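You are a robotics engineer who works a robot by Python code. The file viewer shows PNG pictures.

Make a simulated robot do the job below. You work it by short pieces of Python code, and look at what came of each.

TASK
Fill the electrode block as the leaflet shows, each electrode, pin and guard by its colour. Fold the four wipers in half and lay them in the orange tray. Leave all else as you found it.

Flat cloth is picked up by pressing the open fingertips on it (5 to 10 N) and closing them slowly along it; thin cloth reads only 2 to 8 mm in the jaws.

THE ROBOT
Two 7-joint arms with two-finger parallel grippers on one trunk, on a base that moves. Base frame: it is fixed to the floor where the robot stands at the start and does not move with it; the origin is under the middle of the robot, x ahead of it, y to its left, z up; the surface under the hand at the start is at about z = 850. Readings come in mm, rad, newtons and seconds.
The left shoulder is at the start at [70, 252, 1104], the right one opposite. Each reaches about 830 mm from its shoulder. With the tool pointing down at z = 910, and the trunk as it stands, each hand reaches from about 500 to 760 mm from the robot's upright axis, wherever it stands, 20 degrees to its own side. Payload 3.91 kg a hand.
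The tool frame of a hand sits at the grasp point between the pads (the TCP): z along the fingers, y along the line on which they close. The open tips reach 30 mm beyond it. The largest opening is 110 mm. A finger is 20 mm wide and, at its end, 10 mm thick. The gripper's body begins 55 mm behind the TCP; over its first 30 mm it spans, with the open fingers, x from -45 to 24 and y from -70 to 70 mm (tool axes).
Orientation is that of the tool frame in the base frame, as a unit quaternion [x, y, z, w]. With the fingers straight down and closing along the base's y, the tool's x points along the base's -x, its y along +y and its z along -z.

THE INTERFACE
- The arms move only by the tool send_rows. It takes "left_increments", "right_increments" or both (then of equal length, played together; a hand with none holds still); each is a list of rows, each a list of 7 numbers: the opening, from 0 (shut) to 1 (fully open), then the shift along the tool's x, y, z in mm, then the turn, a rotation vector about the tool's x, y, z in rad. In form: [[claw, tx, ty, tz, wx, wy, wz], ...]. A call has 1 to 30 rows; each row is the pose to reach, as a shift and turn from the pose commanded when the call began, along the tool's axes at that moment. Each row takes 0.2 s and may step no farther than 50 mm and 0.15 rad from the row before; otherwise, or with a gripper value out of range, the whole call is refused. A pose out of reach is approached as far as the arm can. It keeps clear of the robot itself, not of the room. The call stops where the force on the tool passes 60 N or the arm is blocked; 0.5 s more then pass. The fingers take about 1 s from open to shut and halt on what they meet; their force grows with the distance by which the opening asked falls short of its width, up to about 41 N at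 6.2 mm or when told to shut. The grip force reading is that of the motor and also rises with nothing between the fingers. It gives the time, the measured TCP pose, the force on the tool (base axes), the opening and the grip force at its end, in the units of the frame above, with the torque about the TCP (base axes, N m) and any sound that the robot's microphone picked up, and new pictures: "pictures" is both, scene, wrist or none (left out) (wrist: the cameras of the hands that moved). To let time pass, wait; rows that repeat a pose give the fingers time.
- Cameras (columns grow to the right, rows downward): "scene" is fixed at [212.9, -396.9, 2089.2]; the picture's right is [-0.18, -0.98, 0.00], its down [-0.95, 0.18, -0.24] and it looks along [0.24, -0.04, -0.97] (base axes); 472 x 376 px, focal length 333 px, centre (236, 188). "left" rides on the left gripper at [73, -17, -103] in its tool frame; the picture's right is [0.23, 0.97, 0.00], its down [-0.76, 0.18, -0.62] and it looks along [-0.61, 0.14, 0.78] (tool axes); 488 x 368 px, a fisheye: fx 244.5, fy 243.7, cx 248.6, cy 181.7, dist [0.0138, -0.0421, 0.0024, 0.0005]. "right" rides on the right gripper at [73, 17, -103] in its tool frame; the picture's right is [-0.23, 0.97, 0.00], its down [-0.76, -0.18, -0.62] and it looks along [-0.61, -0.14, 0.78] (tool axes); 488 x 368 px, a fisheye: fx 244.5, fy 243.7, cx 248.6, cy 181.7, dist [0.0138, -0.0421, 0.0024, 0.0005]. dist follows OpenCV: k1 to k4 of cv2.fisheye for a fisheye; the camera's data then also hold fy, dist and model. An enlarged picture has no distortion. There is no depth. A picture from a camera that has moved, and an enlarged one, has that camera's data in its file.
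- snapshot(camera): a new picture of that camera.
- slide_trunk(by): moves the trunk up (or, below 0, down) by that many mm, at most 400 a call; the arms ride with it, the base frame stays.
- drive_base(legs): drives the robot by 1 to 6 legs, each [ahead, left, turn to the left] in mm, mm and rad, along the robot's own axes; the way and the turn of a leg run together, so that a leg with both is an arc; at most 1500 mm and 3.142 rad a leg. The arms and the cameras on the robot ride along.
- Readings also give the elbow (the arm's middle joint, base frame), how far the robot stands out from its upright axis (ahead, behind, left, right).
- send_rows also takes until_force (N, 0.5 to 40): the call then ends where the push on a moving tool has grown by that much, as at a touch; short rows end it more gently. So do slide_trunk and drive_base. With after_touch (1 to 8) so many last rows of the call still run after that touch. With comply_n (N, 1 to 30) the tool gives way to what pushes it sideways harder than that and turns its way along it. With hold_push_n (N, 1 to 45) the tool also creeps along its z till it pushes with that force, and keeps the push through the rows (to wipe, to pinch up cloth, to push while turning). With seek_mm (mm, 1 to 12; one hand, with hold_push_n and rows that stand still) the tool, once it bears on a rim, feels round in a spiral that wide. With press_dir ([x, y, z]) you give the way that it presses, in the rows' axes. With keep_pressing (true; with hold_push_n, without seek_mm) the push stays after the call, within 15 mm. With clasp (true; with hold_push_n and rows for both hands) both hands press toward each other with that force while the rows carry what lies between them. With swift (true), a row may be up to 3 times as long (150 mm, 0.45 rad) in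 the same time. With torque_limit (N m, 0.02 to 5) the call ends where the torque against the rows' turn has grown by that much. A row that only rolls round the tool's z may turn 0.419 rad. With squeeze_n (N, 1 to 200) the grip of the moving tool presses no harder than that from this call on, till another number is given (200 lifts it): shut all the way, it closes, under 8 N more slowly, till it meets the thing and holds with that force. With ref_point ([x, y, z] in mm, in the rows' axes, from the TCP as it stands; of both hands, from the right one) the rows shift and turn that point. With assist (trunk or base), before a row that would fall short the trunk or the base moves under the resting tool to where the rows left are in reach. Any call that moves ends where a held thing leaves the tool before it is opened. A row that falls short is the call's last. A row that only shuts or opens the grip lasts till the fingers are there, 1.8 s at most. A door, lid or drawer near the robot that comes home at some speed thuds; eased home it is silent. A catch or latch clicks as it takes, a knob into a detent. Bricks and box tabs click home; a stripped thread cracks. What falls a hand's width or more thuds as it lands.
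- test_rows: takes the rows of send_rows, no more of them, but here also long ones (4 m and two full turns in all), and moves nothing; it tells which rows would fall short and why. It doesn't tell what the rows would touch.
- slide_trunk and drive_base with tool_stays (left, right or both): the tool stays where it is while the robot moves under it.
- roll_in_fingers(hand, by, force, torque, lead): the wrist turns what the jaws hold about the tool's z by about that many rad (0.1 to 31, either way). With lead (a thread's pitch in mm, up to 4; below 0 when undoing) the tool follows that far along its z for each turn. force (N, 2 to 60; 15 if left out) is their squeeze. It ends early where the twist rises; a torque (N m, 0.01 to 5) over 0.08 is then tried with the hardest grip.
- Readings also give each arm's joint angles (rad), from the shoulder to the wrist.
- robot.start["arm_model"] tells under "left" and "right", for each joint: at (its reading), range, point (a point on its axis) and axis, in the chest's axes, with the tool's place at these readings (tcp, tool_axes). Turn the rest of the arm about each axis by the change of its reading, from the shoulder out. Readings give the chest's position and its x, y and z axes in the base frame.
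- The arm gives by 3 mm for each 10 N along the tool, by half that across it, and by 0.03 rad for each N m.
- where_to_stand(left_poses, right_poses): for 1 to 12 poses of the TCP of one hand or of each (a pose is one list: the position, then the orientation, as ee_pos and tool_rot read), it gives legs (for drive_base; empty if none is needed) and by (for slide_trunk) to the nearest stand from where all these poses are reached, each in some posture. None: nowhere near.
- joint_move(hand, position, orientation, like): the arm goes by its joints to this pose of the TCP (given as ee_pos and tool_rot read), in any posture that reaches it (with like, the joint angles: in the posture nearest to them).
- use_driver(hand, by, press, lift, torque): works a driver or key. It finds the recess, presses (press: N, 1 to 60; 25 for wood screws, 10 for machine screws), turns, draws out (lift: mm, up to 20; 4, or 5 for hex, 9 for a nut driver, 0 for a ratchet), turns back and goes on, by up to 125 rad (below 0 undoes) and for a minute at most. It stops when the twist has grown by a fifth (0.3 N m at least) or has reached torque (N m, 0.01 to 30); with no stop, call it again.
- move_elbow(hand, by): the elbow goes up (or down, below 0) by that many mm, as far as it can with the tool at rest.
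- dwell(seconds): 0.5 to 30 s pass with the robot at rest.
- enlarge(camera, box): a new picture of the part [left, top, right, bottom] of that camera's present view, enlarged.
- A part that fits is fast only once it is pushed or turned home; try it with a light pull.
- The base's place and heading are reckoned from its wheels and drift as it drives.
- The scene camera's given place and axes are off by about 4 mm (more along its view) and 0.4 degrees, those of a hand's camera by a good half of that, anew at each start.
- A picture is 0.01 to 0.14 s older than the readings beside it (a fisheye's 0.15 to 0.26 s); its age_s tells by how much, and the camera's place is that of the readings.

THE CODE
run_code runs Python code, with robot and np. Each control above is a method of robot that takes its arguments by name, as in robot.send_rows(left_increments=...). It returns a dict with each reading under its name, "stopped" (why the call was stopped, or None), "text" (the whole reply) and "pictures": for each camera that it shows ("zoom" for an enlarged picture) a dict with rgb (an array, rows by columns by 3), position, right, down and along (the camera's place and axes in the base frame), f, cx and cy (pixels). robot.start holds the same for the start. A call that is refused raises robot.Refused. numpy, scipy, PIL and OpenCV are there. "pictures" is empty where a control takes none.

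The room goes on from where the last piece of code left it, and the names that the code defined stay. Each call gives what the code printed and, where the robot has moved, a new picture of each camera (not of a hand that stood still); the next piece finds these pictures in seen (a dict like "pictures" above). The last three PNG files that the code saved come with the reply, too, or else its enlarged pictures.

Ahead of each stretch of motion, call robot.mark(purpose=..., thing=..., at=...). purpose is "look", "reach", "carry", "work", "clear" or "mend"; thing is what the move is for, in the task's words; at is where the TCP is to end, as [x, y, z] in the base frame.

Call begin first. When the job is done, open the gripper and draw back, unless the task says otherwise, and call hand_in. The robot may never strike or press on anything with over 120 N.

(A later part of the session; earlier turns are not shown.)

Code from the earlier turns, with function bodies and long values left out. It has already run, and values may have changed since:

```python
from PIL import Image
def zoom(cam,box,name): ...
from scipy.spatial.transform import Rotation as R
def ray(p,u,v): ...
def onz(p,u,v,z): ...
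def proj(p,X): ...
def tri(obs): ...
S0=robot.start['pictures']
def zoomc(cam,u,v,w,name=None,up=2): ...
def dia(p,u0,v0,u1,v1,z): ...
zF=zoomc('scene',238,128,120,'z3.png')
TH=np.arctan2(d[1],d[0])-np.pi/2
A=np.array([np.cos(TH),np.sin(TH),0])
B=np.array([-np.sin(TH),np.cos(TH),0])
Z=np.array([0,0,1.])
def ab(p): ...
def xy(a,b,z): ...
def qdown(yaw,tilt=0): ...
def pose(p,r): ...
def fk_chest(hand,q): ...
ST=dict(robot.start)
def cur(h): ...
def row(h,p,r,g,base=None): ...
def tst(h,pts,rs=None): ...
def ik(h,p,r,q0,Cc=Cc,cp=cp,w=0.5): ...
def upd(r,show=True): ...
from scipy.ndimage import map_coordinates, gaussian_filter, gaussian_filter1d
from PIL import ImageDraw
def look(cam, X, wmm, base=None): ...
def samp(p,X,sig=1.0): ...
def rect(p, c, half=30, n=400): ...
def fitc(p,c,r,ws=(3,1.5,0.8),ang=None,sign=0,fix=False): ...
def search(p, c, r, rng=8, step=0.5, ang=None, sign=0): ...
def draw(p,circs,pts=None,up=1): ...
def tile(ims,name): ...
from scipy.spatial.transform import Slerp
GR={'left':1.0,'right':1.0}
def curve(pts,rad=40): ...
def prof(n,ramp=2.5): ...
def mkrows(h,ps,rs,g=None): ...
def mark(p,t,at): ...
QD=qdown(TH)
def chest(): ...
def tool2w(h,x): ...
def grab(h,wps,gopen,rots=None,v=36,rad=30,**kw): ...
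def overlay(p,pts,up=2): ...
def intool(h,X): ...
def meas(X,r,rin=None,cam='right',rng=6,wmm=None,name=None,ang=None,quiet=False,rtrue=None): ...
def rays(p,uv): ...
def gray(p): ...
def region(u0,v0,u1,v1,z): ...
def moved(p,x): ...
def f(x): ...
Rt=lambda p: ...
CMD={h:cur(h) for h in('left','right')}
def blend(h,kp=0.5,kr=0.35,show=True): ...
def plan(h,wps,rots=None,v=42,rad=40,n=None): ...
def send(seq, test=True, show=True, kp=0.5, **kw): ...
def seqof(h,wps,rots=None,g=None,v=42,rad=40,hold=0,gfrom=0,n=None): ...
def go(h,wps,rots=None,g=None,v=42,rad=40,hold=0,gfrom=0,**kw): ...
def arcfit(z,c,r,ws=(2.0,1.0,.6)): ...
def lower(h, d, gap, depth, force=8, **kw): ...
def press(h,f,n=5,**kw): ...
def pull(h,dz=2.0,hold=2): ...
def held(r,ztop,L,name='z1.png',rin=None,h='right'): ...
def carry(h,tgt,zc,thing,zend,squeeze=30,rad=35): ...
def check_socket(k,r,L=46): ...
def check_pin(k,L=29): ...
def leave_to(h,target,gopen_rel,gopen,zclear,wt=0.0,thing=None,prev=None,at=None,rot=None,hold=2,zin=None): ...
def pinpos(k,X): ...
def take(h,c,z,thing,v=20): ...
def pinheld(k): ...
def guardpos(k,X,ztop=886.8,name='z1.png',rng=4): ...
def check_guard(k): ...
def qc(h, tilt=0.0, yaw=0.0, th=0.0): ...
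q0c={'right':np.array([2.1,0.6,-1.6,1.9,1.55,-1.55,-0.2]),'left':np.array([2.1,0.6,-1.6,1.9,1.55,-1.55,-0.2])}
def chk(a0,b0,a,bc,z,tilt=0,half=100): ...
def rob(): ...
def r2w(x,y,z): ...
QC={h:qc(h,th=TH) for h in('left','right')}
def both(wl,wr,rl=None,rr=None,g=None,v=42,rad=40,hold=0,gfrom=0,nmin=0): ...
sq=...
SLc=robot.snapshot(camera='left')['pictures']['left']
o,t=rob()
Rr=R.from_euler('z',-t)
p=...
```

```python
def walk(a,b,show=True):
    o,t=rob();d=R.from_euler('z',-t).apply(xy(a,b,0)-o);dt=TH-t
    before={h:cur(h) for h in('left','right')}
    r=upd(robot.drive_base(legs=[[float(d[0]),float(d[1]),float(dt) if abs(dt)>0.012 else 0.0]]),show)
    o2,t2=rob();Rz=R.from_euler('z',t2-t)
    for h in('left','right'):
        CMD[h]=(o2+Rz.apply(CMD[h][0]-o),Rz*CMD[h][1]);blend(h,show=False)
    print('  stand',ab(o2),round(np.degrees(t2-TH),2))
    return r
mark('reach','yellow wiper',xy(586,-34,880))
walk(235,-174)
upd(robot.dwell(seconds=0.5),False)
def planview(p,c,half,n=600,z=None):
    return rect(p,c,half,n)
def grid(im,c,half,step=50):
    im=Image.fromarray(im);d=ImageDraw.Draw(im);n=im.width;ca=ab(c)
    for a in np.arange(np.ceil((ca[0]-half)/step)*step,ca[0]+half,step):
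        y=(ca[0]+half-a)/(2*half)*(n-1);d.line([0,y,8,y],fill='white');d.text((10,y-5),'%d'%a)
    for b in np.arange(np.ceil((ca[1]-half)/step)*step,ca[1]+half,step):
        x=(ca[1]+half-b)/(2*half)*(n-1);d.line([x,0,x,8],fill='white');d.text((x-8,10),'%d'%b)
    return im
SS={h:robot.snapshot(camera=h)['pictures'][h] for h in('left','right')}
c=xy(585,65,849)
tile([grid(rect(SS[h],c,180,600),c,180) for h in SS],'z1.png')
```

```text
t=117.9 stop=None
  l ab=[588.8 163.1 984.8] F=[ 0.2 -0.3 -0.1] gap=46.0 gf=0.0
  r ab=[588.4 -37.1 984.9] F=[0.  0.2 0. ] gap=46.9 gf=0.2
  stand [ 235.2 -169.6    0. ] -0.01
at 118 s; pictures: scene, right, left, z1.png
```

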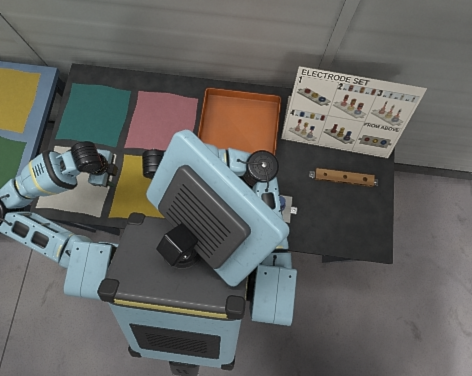

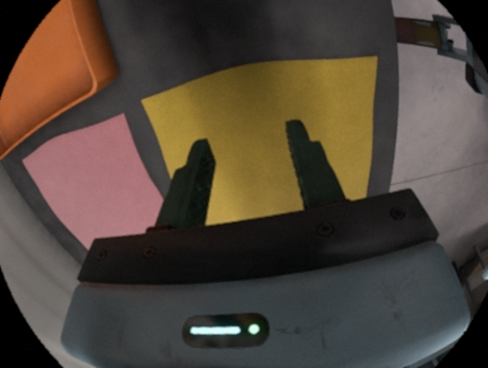

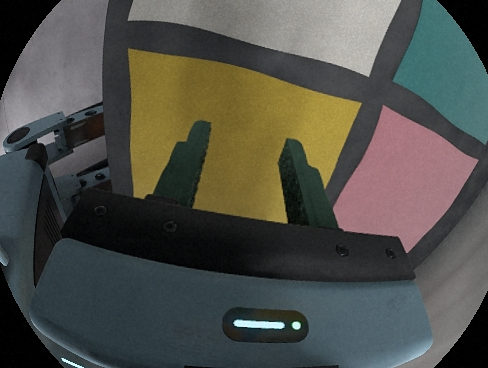

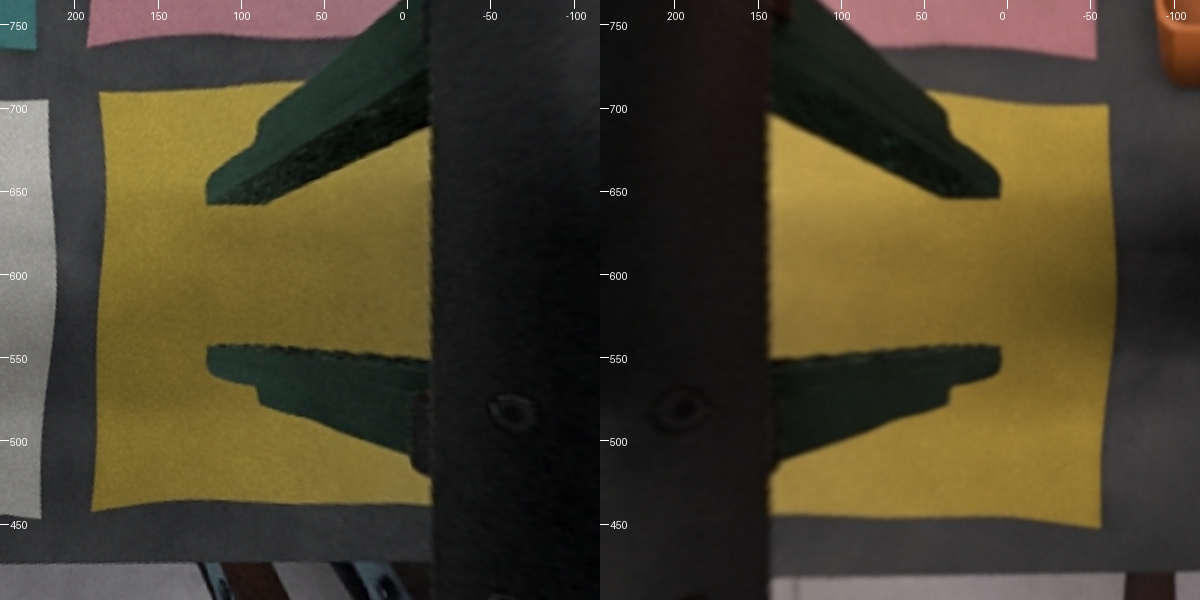

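```python
def clothmeas(h,a_mid,b_edge,inset=26,S=None,zc=849.5):
    sg=1 if h=='left' else -1
    S=S or robot.snapshot(camera=h)['pictures'][h]
    def feat(X):
        c=samp(S,X,0.6);return c
    def edge(p0,dirv,L=45):
        t=np.arange(-L,L,0.5);X=p0+t[:,None]*dirv;c=feat(X)
        ref=np.median(c[:20],0);dd=np.linalg.norm(c-ref,axis=1)
        g=np.linalg.norm(gaussian_filter1d(c,2,axis=0,order=1),axis=1)
        k=np.where(g>0.45*g.max())[0][0];k=k+np.argmax(g[k:k+10]);return X[k]
    be=np.median([ab(edge(xy(a_mid+da,b_edge,zc),B*sg,22))[1] for da in(-8,0,8)])
    bp=be-sg*inset
    an=np.median([ab(edge(xy(a_mid-125,bp+db,zc),-A,20))[0] for db in(-6,0,6)])
    af=np.median([ab(edge(xy(a_mid+125,bp+db,zc),A,20))[0] for db in(-6,0,6)])
    print(h,'side %.1f near %.1f far %.1f len %.1f mid %.1f'%(be,an,af,af-an,(an+af)/2))
    return xy((an+af)/2,bp,0)
PP={'left':clothmeas('left',585,184,S=SS['left']),'right':clothmeas('right',577,-64,S=SS['right'])}
mark('reach','yellow wiper',PP['right']+Z*880)
send(both([PP['left']+Z*930,PP['left']+Z*886],[PP['right']+Z*930,PP['right']+Z*886],QC['left'],QC['right'],v=32,rad=30))
mark('work','yellow wiper',PP['right']+Z*880)
def still(n,gs=None):
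    return {h:[(CMD[h][0],CMD[h][1],GR[h] if gs is None else gs[i]) for i in range(n)] for h in('left','right')}
r=send(still(5),hold_push_n=7,test=False)
tile([Image.fromarray(look(h,tool2w(h,[0,0,25]),140)['rgb']) for h in('left','right')],'z1.png')
```

```text
left side 186.0 near 463.0 far 709.5 len 246.5 mid 586.2
right side -65.0 near 450.0 far 701.5 len 251.5 mid 575.8
t=119.9 stop=None
  l ab=[586.6 157.9 886.1] F=[ 0.3 -0.2 -0.2] gap=46.0 gf=0.0
  r ab=[575.2 -40.4 885.8] F=[0.3 0.1 0.1] gap=46.9 gf=0.2 left joints allow a turn about the tool's z of: [2.443, -3.491] right joints allow a turn about the tool's z of: [2.793, -3.142]
  l told-cmd [ 0.3 -2.1  0.1] rot mrad [ 2.8  0.4 -1. ] tilt vs down [    1.8     2.5 -1571.8]
  r told-cmd [-0.5 -1.4 -0.2] rot mrad [-0.  -0.   1.8] tilt vs down [   0.     0.  1572.6]
t=121.2 stop=None
  l ab=[586.  158.2 880.6] F=[0.7 0.3 7.2] gap=46.0 gf=0.1
  r ab=[574.5 -41.  881.4] F=[-1.1 -0.3  8. ] gap=44.2 gf=2.2 left joints allow a turn about the tool's z of: [2.443, -3.491] right joints allow a turn about the tool's z of: [2.793, -3.142]
  l told-cmd [0. 0. 0.] rot mrad [ 5.  -2.1 -0.7] tilt vs down [    6.2     3.2 -1571.8]
  r told-cmd [0. 0. 0.] rot mrad [2.4 3.2 1.2] tilt vs down [   4.4    0.7 1572.6]
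at 121 s; pictures: scene, right, left, z1.png
```

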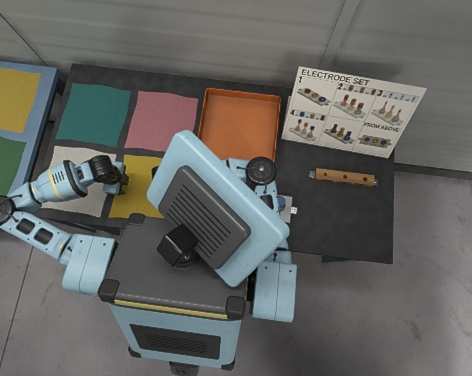

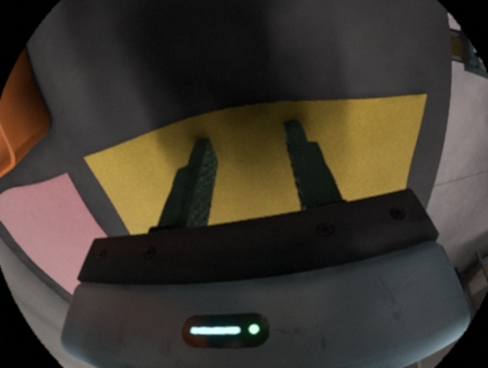

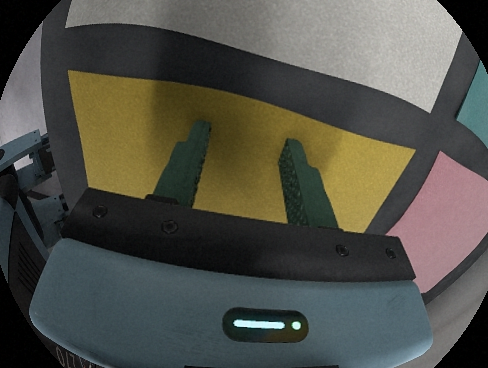

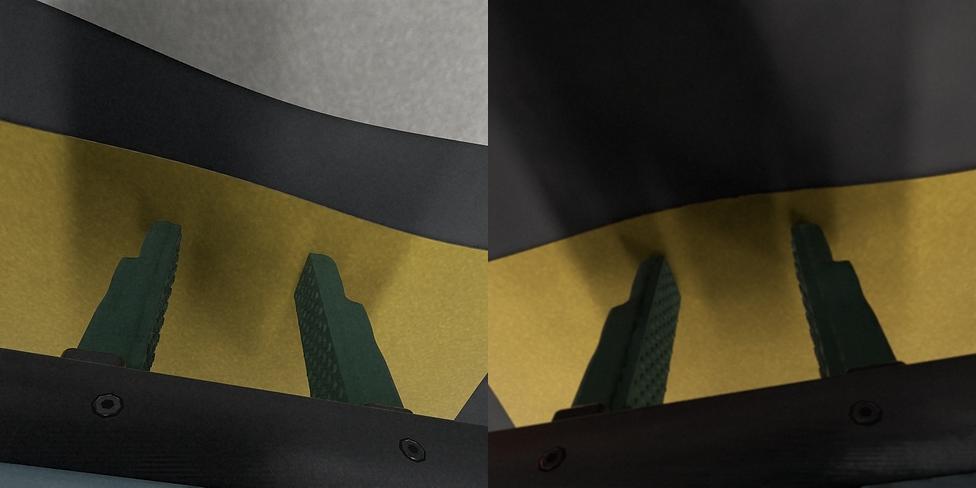

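```python
gs=list(np.array([40,33,26,19,13,6,0,0])/110)
r=send(still(len(gs),gs),hold_push_n=7,test=False)
tile([Image.fromarray(look(h,tool2w(h,[0,0,25]),120)['rgb']) for h in('left','right')],'z1.png')
```

```text
t=124.8 stop=None
  l ab=[586.1 157.5 880.6] F=[-1.  -1.2  7.1] gap=2.1 gf=40.9
  r ab=[574.6 -40.4 881.4] F=[-1.1  0.2  7. ] gap=2.2 gf=41.3 left joints allow a turn about the tool's z of: [2.443, -3.491] right joints allow a turn about the tool's z of: [2.793, -3.142]
  l told-cmd [0. 0. 0.] rot mrad [ 2.1 -3.  -0.4] tilt vs down [    6.6     1.  -1571.8]
  r told-cmd [0. 0. 0.] rot mrad [-0.8 -1.1  0.8] tilt vs down [   0.     0.  1572.6]
at 125 s; pictures: scene, right, left, z1.png
```

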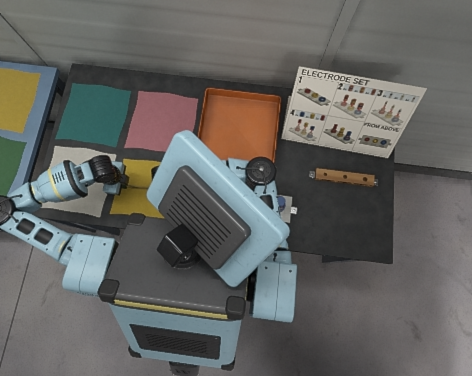

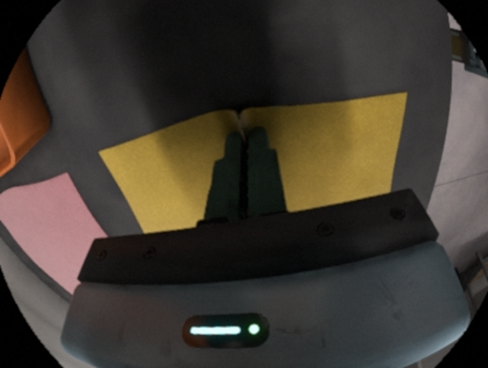

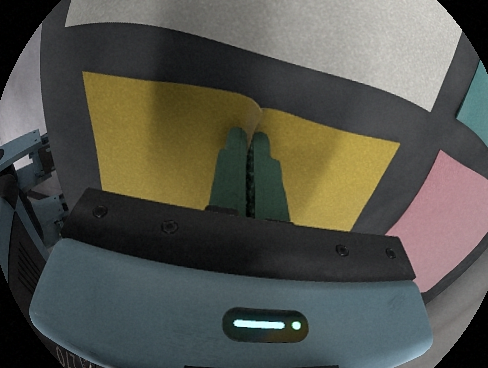

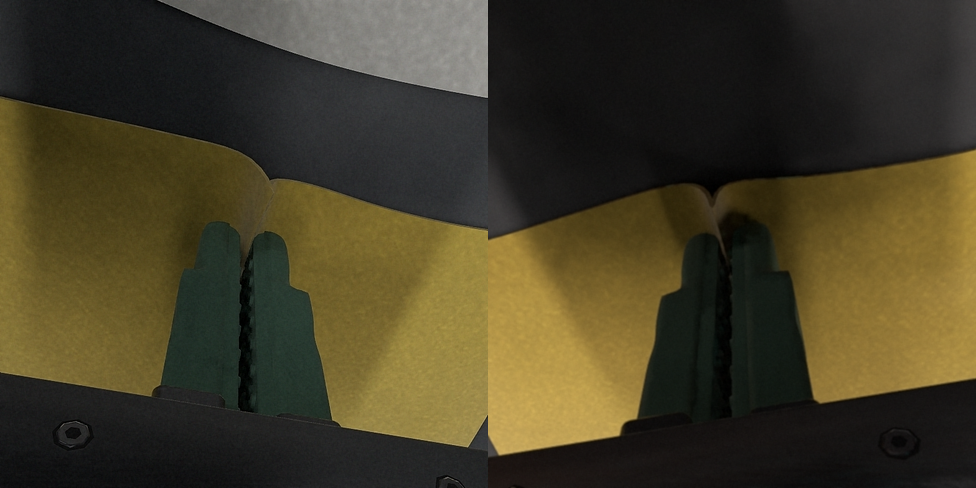

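```python
for h in('left','right'): CMD[h]=(cur(h)[0]-Z*3.3,CMD[h][1])
pl,pr=cur('left')[0],cur('right')[0]
sep=ab(pl-pr)[1];print(sep)
tl=xy(748,-245.5+sep/2-1,1040);tr=xy(742,-245.5-sep/2-1,1040)
def up(p,z): return np.r_[p[:2],z]
def mid(p,t,z): 
    a0,b0,_=ab(p);a1,b1,_=ab(t);return xy(a1-25,b0+(b1-b0)*0.45,z)
sq=both([up(pl,1025),mid(pl,tl,1040),tl],[up(pr,1025),mid(pr,tr,1040),tr],QC['left'],QC['right'],v=30,rad=[45,60],hold=3)
print(len(sq['left']))
mark('carry','yellow wiper',xy(845,ab(tr)[1],890))
r=send(sq)
def views(X=None,w=300,name='z1.png'):
    ims=[]
    for h in('left','right'):
        ims.append(Image.fromarray(look(h,tool2w(h,[10,0,80]) if X is None else X,w)['rgb']).resize((732,732),Image.BICUBIC))
    tile(ims,name)
views(w=170)
```

```text
197.92716439243054
22
t=129.3 stop=None
  l ab=[ 748.5 -146.8 1042. ] F=[-0.5 -1.7  0.2] gap=2.1 gf=41.3
  r ab=[ 742.  -346.2 1040.8] F=[ 0.6  1.9 -0.3] gap=2.2 gf=40.9 left joints allow a turn about the tool's z of: [2.618, -3.316] right joints allow a turn about the tool's z of: [3.491, -2.443]
  l told-cmd [0.5 0.7 2. ] rot mrad [-6.8 -2.5  1.8] tilt vs down [   -3.4    -7.3 -1569. ]
  r told-cmd [ 0.  -0.7  0.8] rot mrad [ 0.9 -5.6 -1. ] tilt vs down [  -3.7   -5.1 1569.8]
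at 129 s; pictures: scene, right, left, z1.png
```

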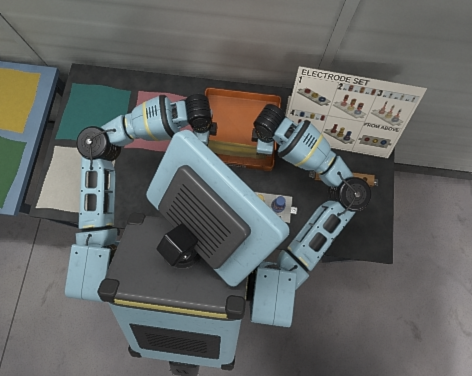

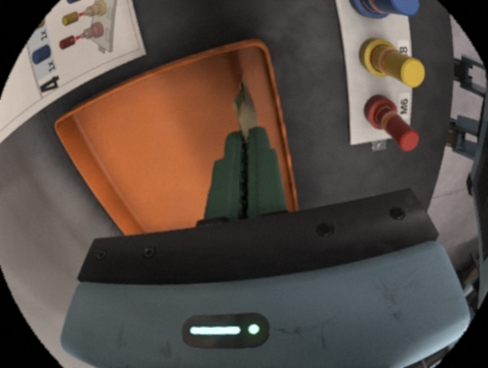

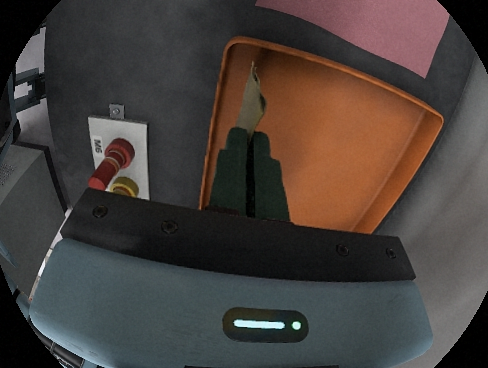

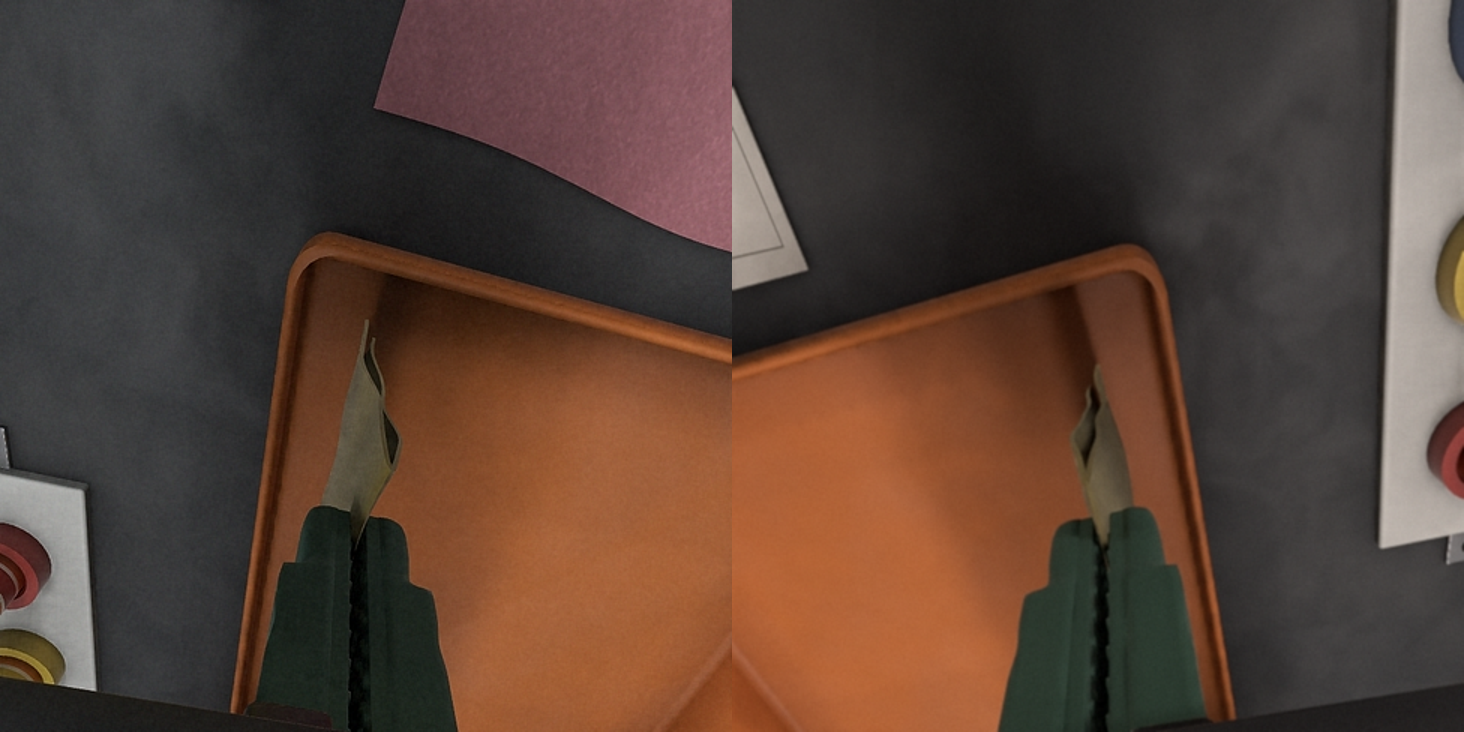

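```python
SS={h:robot.snapshot(camera=h)['pictures'][h] for h in('left','right')}
c=xy(865,-245,887)
tile([grid(rect(SS[h],c,190,760),c,190,25) for h in SS],'z1.png')
zs=zoomc('scene',238,130,110,'z2.png')
```

```text
at 129 s; pictures: z1.png, z2.png
```

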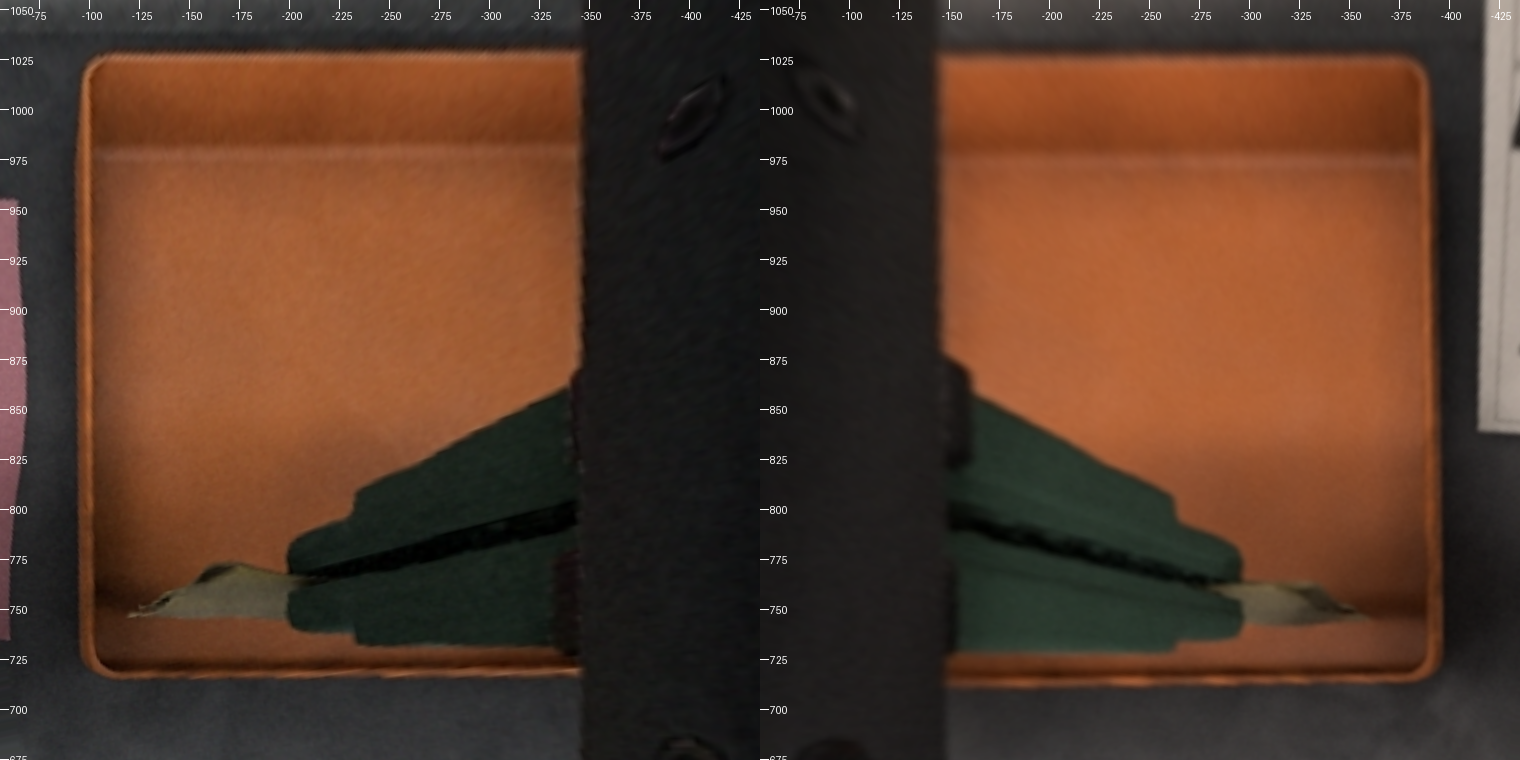

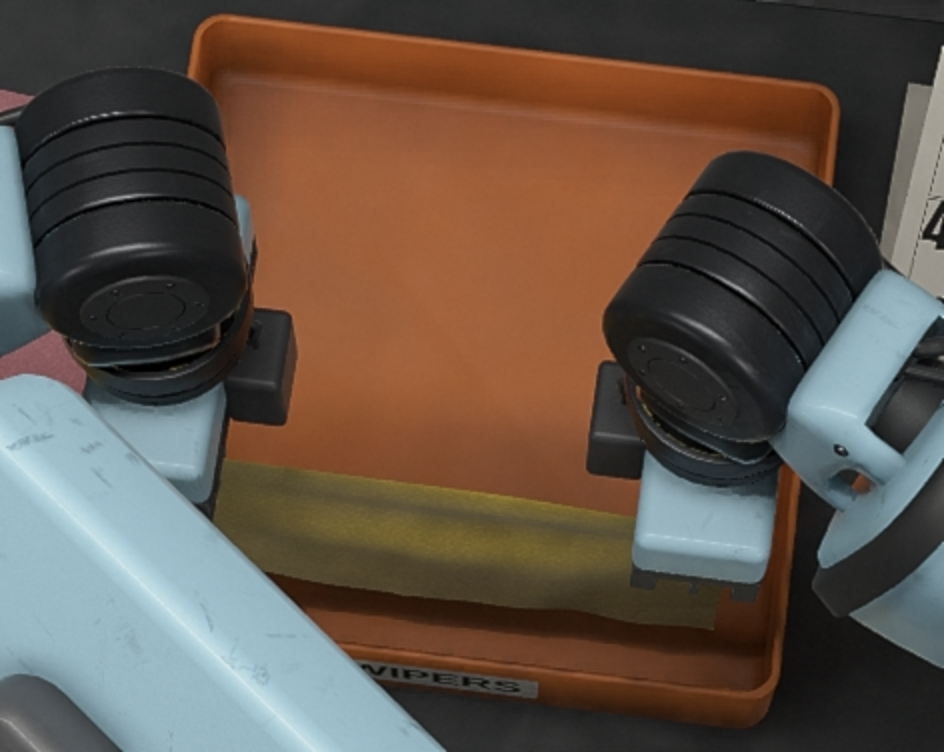

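```python
for n,(u,v),bb in (('TL',(299,66),-426),('TR',(426.5,88.5),-847)):
    p,d=ray(S0['scene'],u,v);t=(bb-p@B)/(d@B);print(n,ab(p+d*t))
print([ab(onz(S0['scene'],299,66,z)).round() for z in(950,1000,1050,1100)])
print([ab(onz(S0['scene'],426.5,88.5,z)).round() for z in(950,1000,1050,1100)])
print(ab(onz(SS['right'],146,55,849)),ab(onz(zF,815/2,461/2,852)))
for h in SS:
    for z in(896,):
        c=xy(865,-245,z);grid(rect(SS[h],c,190,760),c,190,25).save(h+'.png')
tile([Image.open('left.png'),Image.open('right.png')],'z1.png')
```

```text
TL [ 970.  -426.  1170.7]
TR [ 974.3 -847.  1124. ]
[array([1125., -453.,  950.]), array([1090., -447., 1000.]), array([1055., -441., 1050.]), array([1020., -435., 1100.])]
[array([1091., -943.,  950.]), array([1058., -916., 1000.]), array([1024., -888., 1050.]), array([ 990., -860., 1100.])]
[ 857.2 -412.9  849. ] [ 856.9 -424.9  852. ]
at 129 s; pictures: left.png, right.png, z1.png
```

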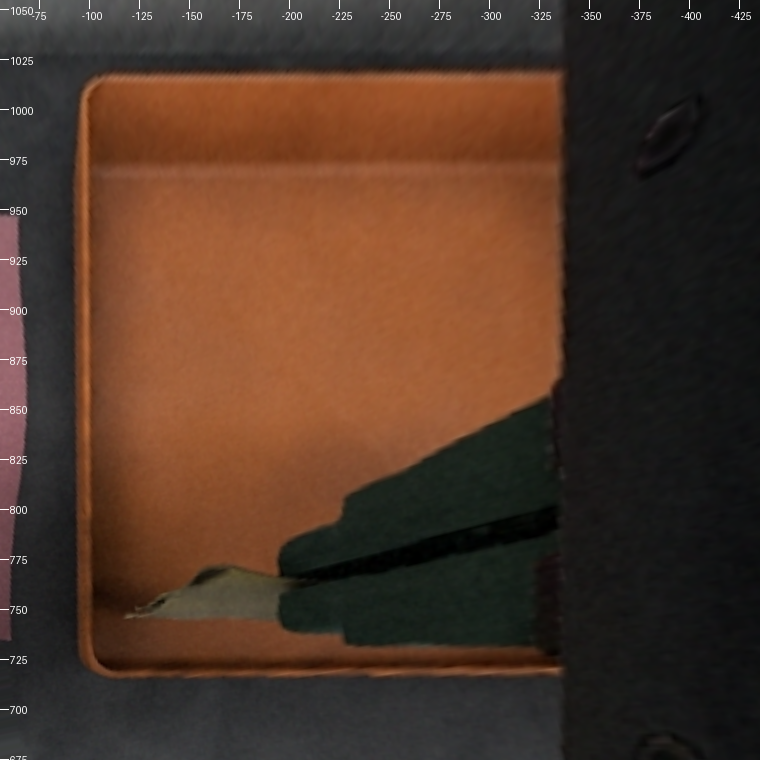

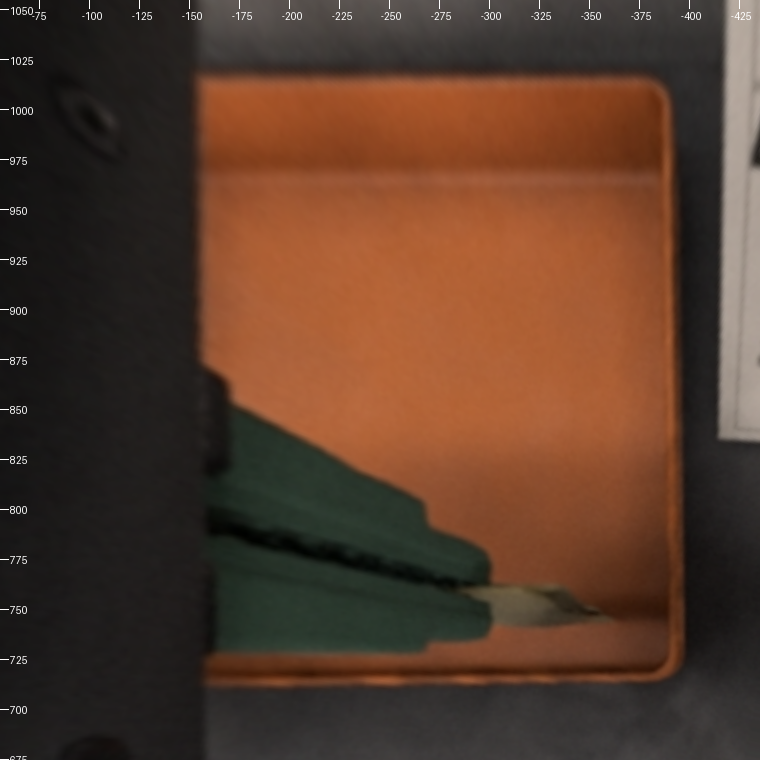

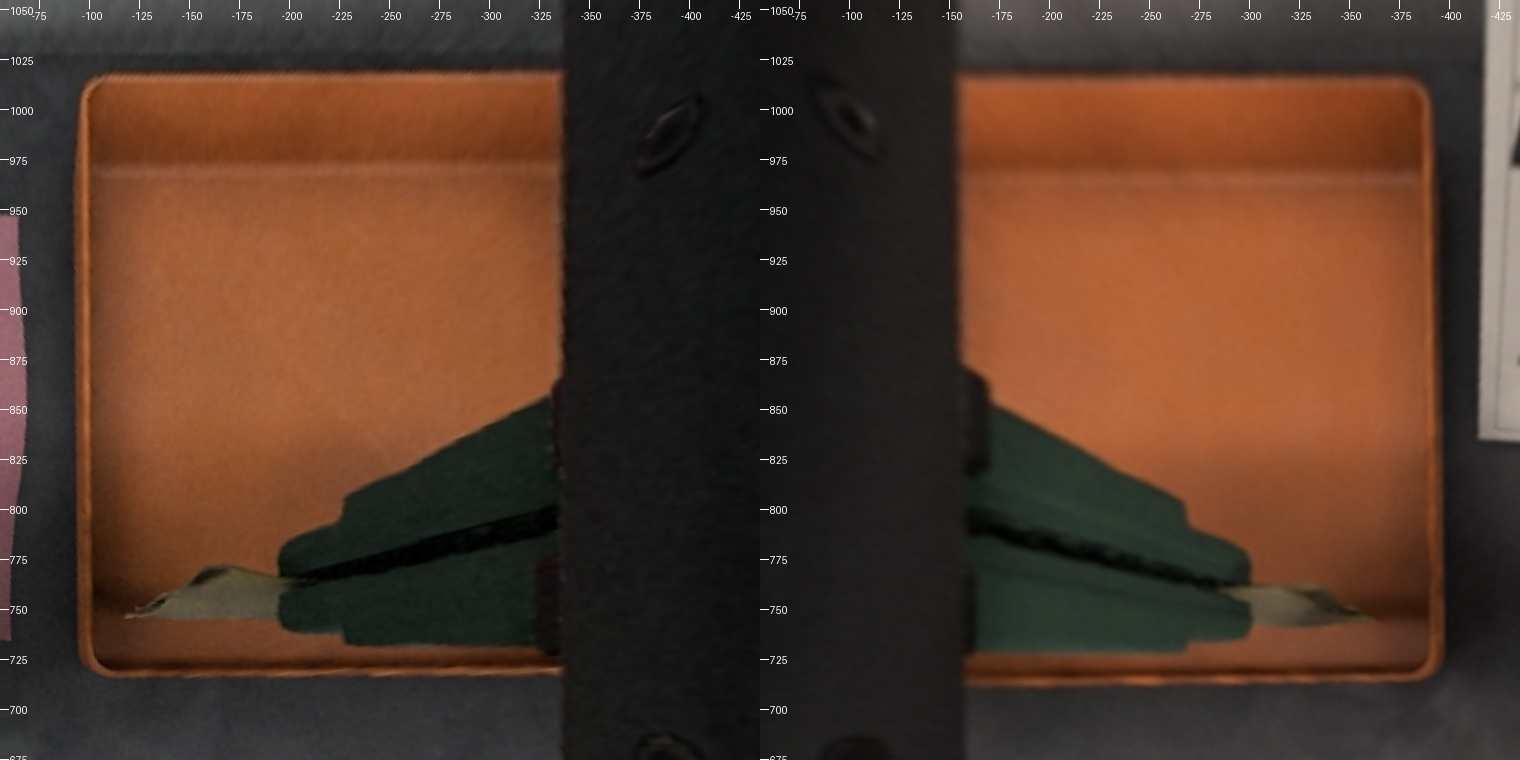

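```python
def tippose(h,a,b,z,tilt):
    r=qc(h,np.radians(tilt),th=TH);return xy(a,b,z)-r.apply([0,0,30]),r
def lay(wall,bs,zf,dhem=13,L=106,tilt=-12,v=22):
    W={};Rr={}
    for h in('left','right'):
        a0=wall[h]+dhem
        pts=[(a0,zf+113,0),(a0+16,zf+98,-1),(a0+L*0.62,zf+48,tilt*0.6),(a0+L,zf+12,tilt)]
        ps=[tippose(h,a,bs[h],z,t) for a,z,t in pts];W[h]=[p for p,_ in ps];Rr[h]=[r for _,r in ps]
    return both(W['left'],W['right'],Rr['left'],Rr['right'],v=v,rad=[14,20,30],hold=2)
WALL={'left':722,'right':717.5};BS={'left':-146.5,'right':-343}
sq=lay(WALL,BS,852);print(len(sq['left']))
mark('carry','yellow wiper',sq['right'][-1][0])
r=send(sq)
def views(w=220,name='z1.png',off=(0,0,30),shift=0):
    ims=[]
    for h in('left','right'):
        ims.append(Image.fromarray(look(h,tool2w(h,off)+A*shift,w)['rgb']).resize((732,732),Image.BICUBIC))
    tile(ims,name)
views(shift=-30);zs=zoomc('scene',238,130,110,'z2.png')
```

```text
13
t=132.0 stop=None
  l ab=[ 847.7 -145.7  893.7] F=[0.3 0.  0. ] gap=2.1 gf=41.3
  r ab=[ 842.2 -343.6  893.7] F=[-0.2  0.2  0.2] gap=2.2 gf=41.1 left joints allow a turn about the tool's z of: [2.094, -3.84] right joints allow a turn about the tool's z of: [3.84, -2.094]
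  l told-cmd [0.4 0.8 0.4] rot mrad [ 4.1  0.7 -0.4] tilt vs down [ -161.7   168.2 -1564.5]
  r told-cmd [-0.5 -0.6  0.4] rot mrad [-2.1 -4.6  0.3] tilt vs down [ 159.1  162.5 1564.8]
at 132 s; pictures: scene, right, left, z1.png, z2.png
```

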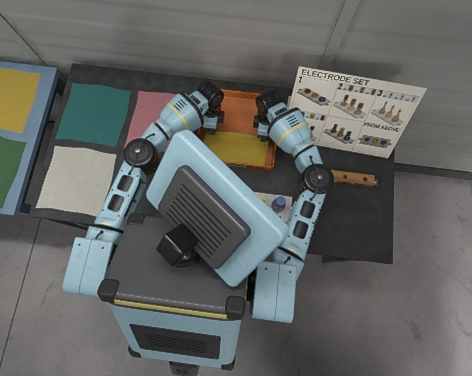

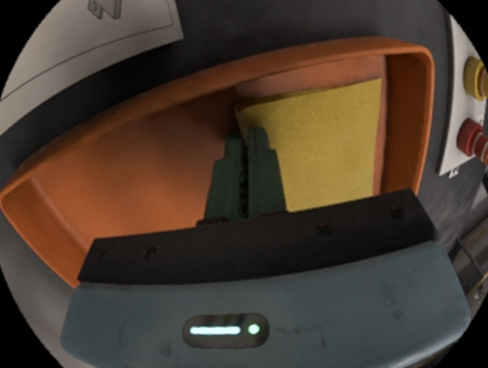

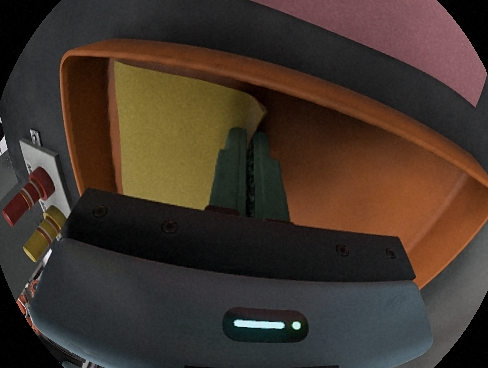

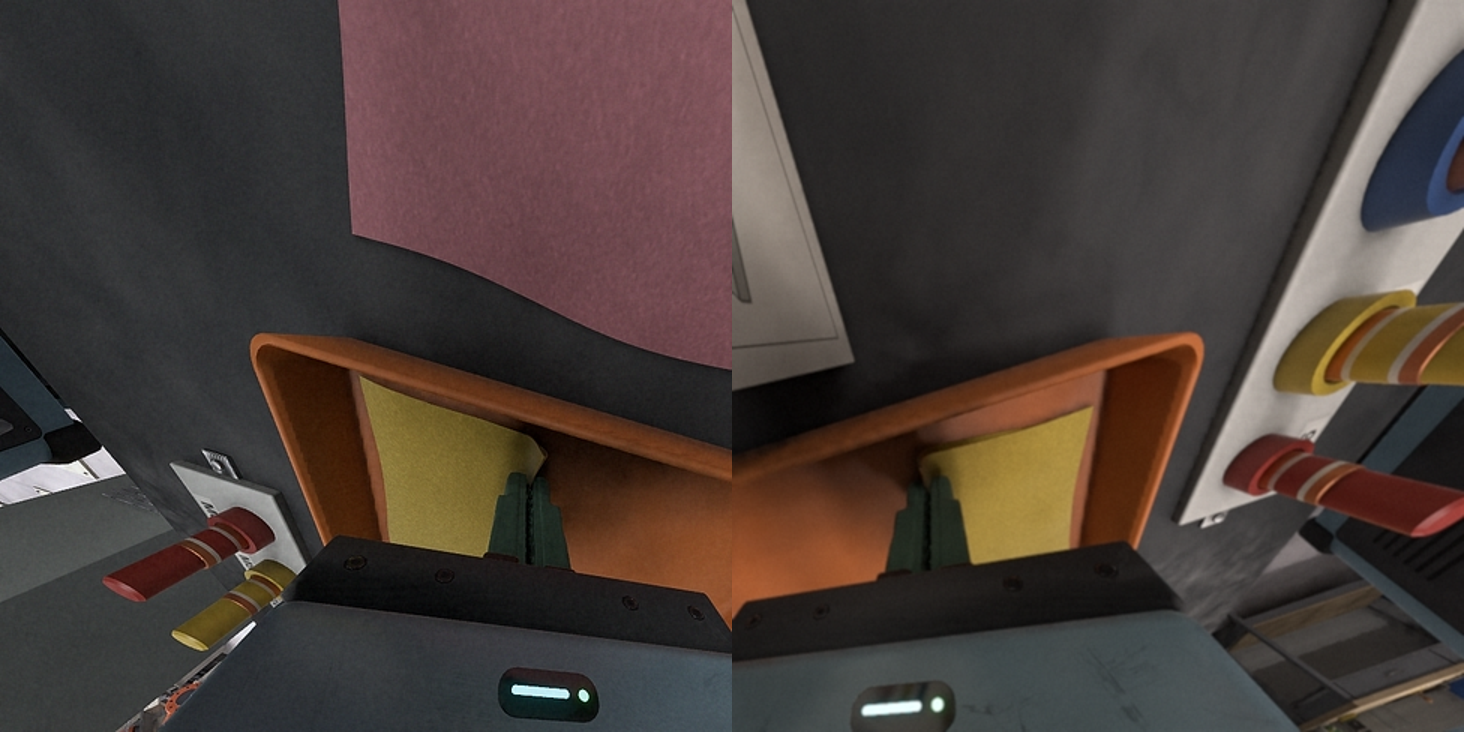

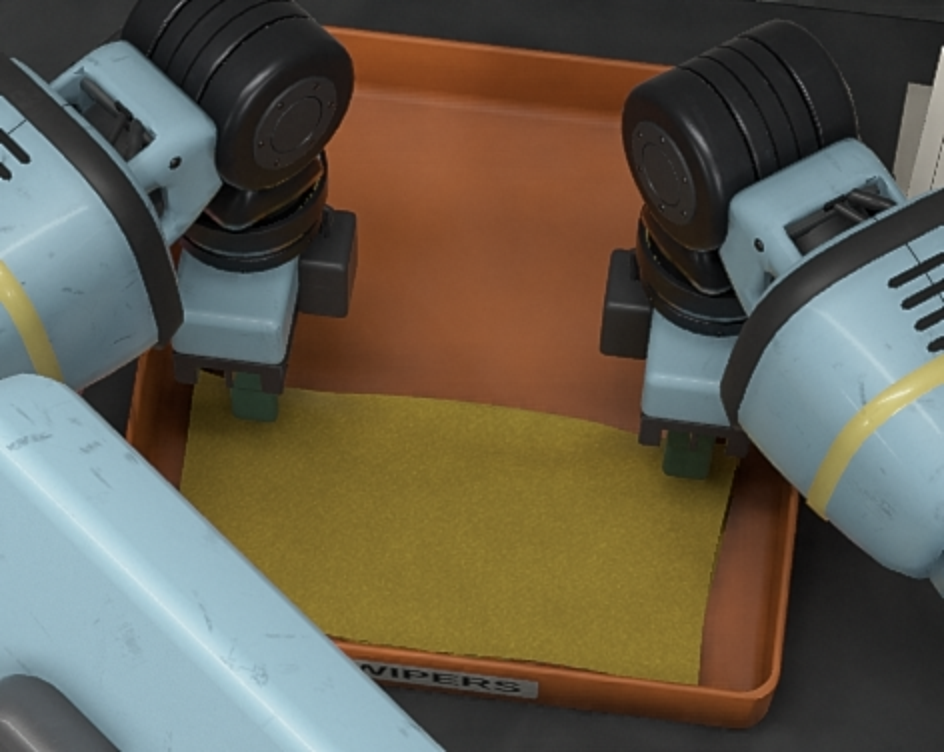

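```python
def release():
    sq={}
    for h in('left','right'):
        p,r=CMD[h];top=p+A*10+Z*66
        s=[(p+A*1,r,14/110),(p+A*5+Z*1,r,24/110),(p+A*12+Z*3,r,24/110),(p+A*17+Z*12,r,24/110)]
        sl=Slerp([0,1],R.concatenate([r,QC[h]]))
        s+=[(p+A*17+Z*34,sl(.35),24/110),(p+A*13+Z*57,sl(.8),30/110),(top,sl(1),36/110),(top,sl(1),36/110)]
        sq[h]=s
    return sq
sq=release();mark('clear','yellow wiper',sq['right'][-1][0])
r=send(sq)
def trayviews():
    tile([Image.fromarray(look(h,xy(805,ab(cur(h)[0])[1]+(-10 if h=='left' else 10),855),200)['rgb']).resize((732,732),Image.BICUBIC) for h in('left','right')],'z1.png')
    return zoomc('scene',238,130,110,'z2.png')
zs=trayviews()
```

```text
t=134.2 stop=None
  l ab=[ 857.3 -145.2  960. ] F=[ 0.2 -0.2  0.3] gap=36.1 gf=0.1
  r ab=[ 853.1 -344.7  960. ] F=[-0.2  0.2 -0.3] gap=36.3 gf=0.0 left joints allow a turn about the tool's z of: [2.269, -3.665] right joints allow a turn about the tool's z of: [3.665, -2.094]
  l told-cmd [-0.2  0.9  0.5] rot mrad [1.2 1.6 1.8] tilt vs down [   -0.3     2.2 -1569. ]
  r told-cmd [ 0.6 -1.4  0.5] rot mrad [ 0.  0. -1.] tilt vs down [   0.     0.  1569.8]
at 134 s; pictures: scene, right, left, z1.png, z2.png
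```

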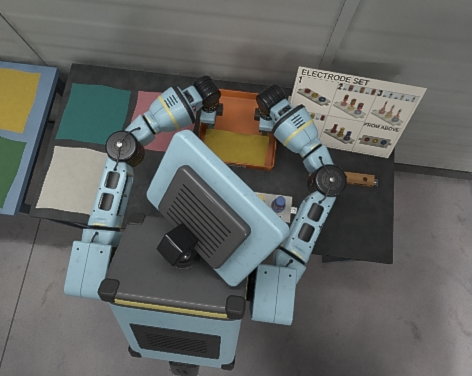

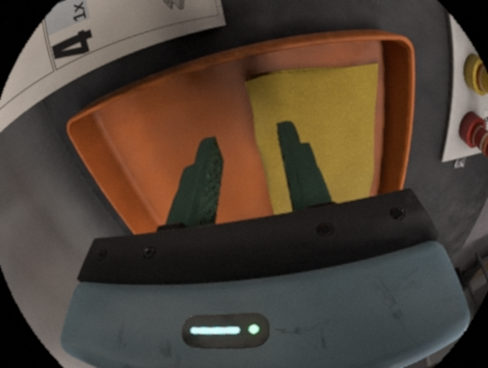

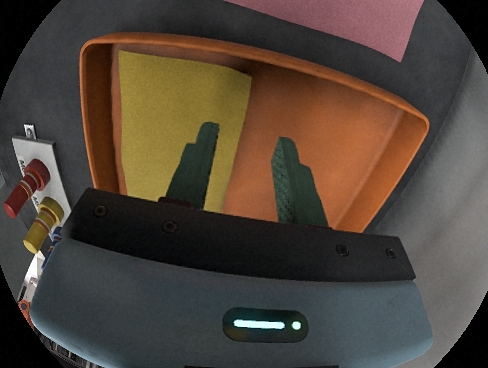

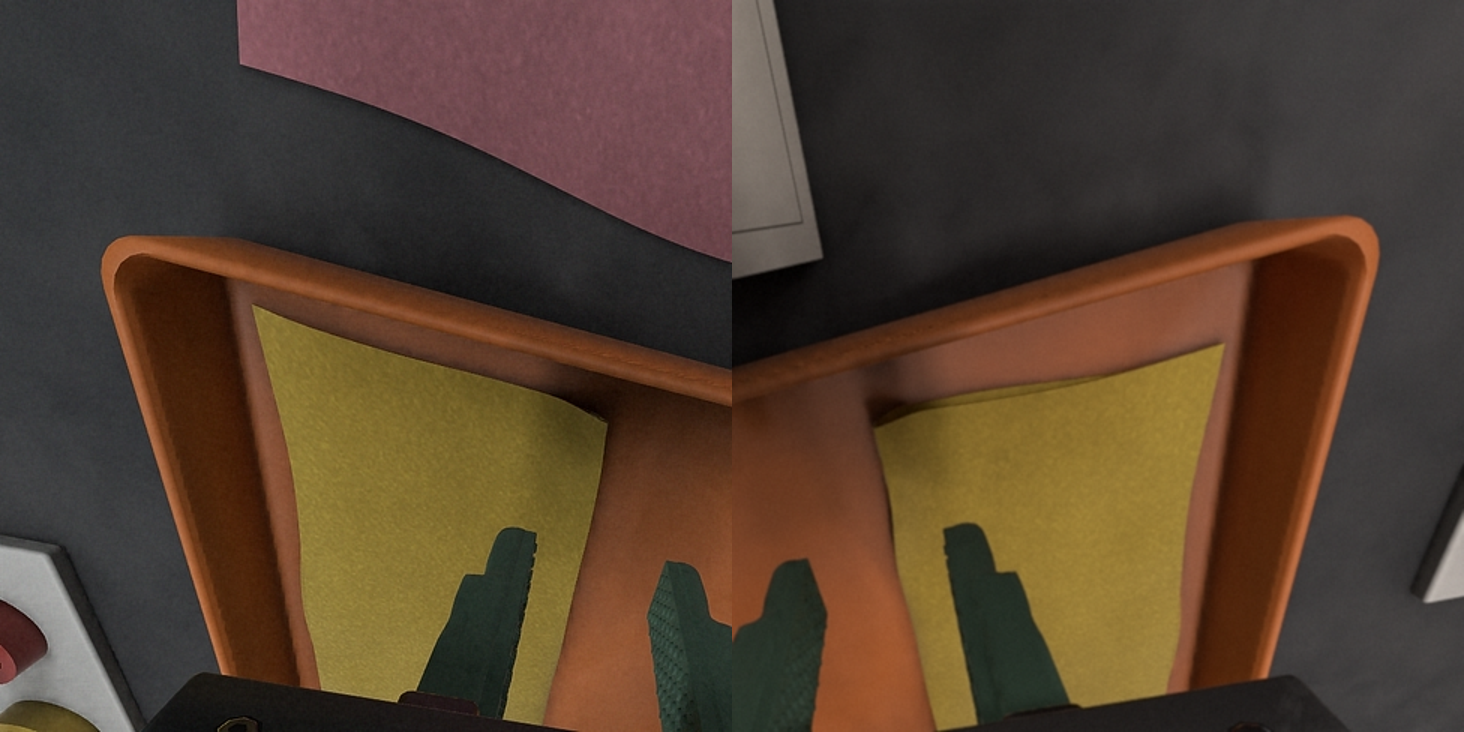

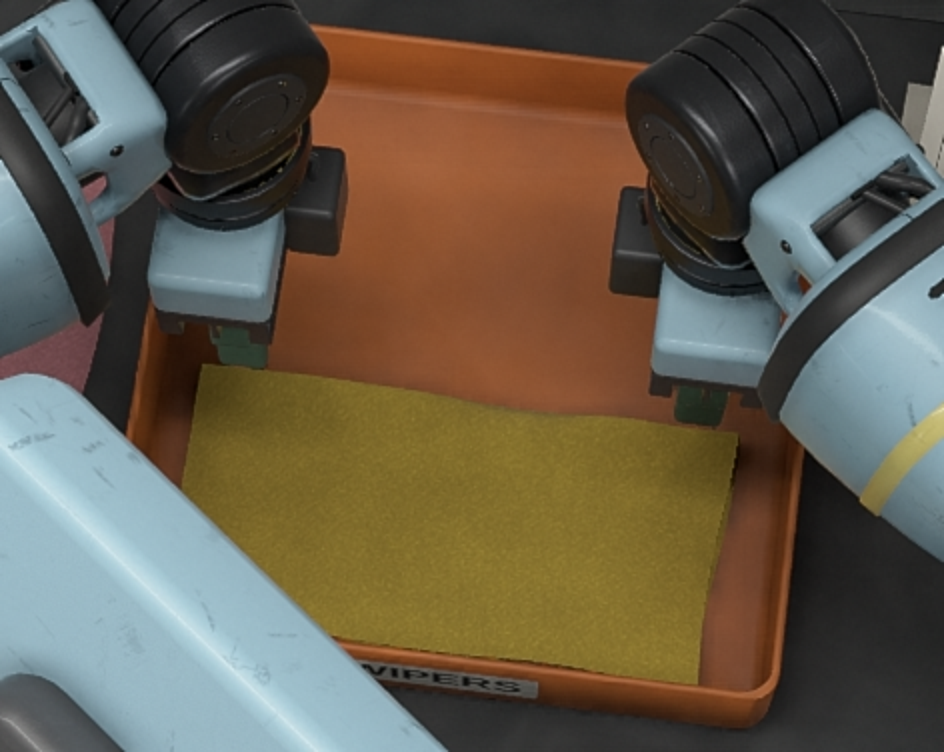

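```python
SS={h:robot.snapshot(camera=h)['pictures'][h] for h in('left','right')}
c=xy(800,-245,855)
tile([grid(rect(SS[h],c,160,640),c,160,25) for h in SS],'z1.png')
zl=look('left',xy(850,-122,858),60);zr=look('right',xy(848,-368,858),60)
tile([Image.fromarray(z['rgb']) for z in(zl,zr)],'z2.png')
print(ab(onz(zs,202/2,365/2,860)),ab(onz(zs,737/2,432/2,860)),ab(onz(zs,699/2,683/2,857)),ab(onz(zs,520/2,413/2,860)))
for a0,b0 in((275,-105),):
    chk(a0,b0,865,64,880);chk(a0,b0,865,64,1045);chk(a0,b0,742,-245,1045);chk(a0,b0,865,-245,900,-12)
```

```text
[ 857.2 -123.7  860. ] [ 856.5 -373.4  860. ] [ 734.6 -369.5  857. ] [ 852.8 -273.   860. ]
(275, -105, 865, 64, 880, 0)  | l e=0 m=0.50 j6 q=[2.0, 0.7, -1.6, 1.4, 1.5, -1.5, -0.8] el=[ 340.  449. 1090.] | r e=0 m=0.24 j2 q=[2.0, -0.2, -1.6, 0.8, 1.5, -1.5, -0.6] el=[ 393. -168. 1084.]
(275, -105, 865, 64, 1045, 0)  | l e=0 m=0.28 j6 q=[2.4, 0.7, -1.6, 1.4, 1.8, -1.7, -0.9] el=[ 337.  438. 1182.] | r e=0 m=0.18 j2 q=[2.3, -0.2, -1.6, 0.7, 1.8, -1.7, -0.7] el=[ 379. -150. 1181.]
(275, -105, 742, -245, 1045, 0)  | l e=0 m=0.37 j6 q=[2.4, 0.1, -1.6, 1.5, 1.9, -1.6, -0.2] el=[ 388.  257. 1207.] | r e=0 m=0.28 j6 q=[2.4, 0.9, -1.6, 1.9, 1.8, -1.7, -0.5] el=[ 294. -489. 1178.]
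(275, -105, 865, -245, 900, -12)  | l e=0 m=0.19 j2 q=[2.1, -0.2, -1.6, 0.6, 1.7, -1.7, -0.8] el=[ 390.  154. 1094.] | r e=0 m=0.36 j6 q=[2.1, 0.6, -1.7, 1.2, 1.8, -1.6, -0.9] el=[ 369. -403. 1112.]
at 134 s; pictures: z1.png, z2.png
```

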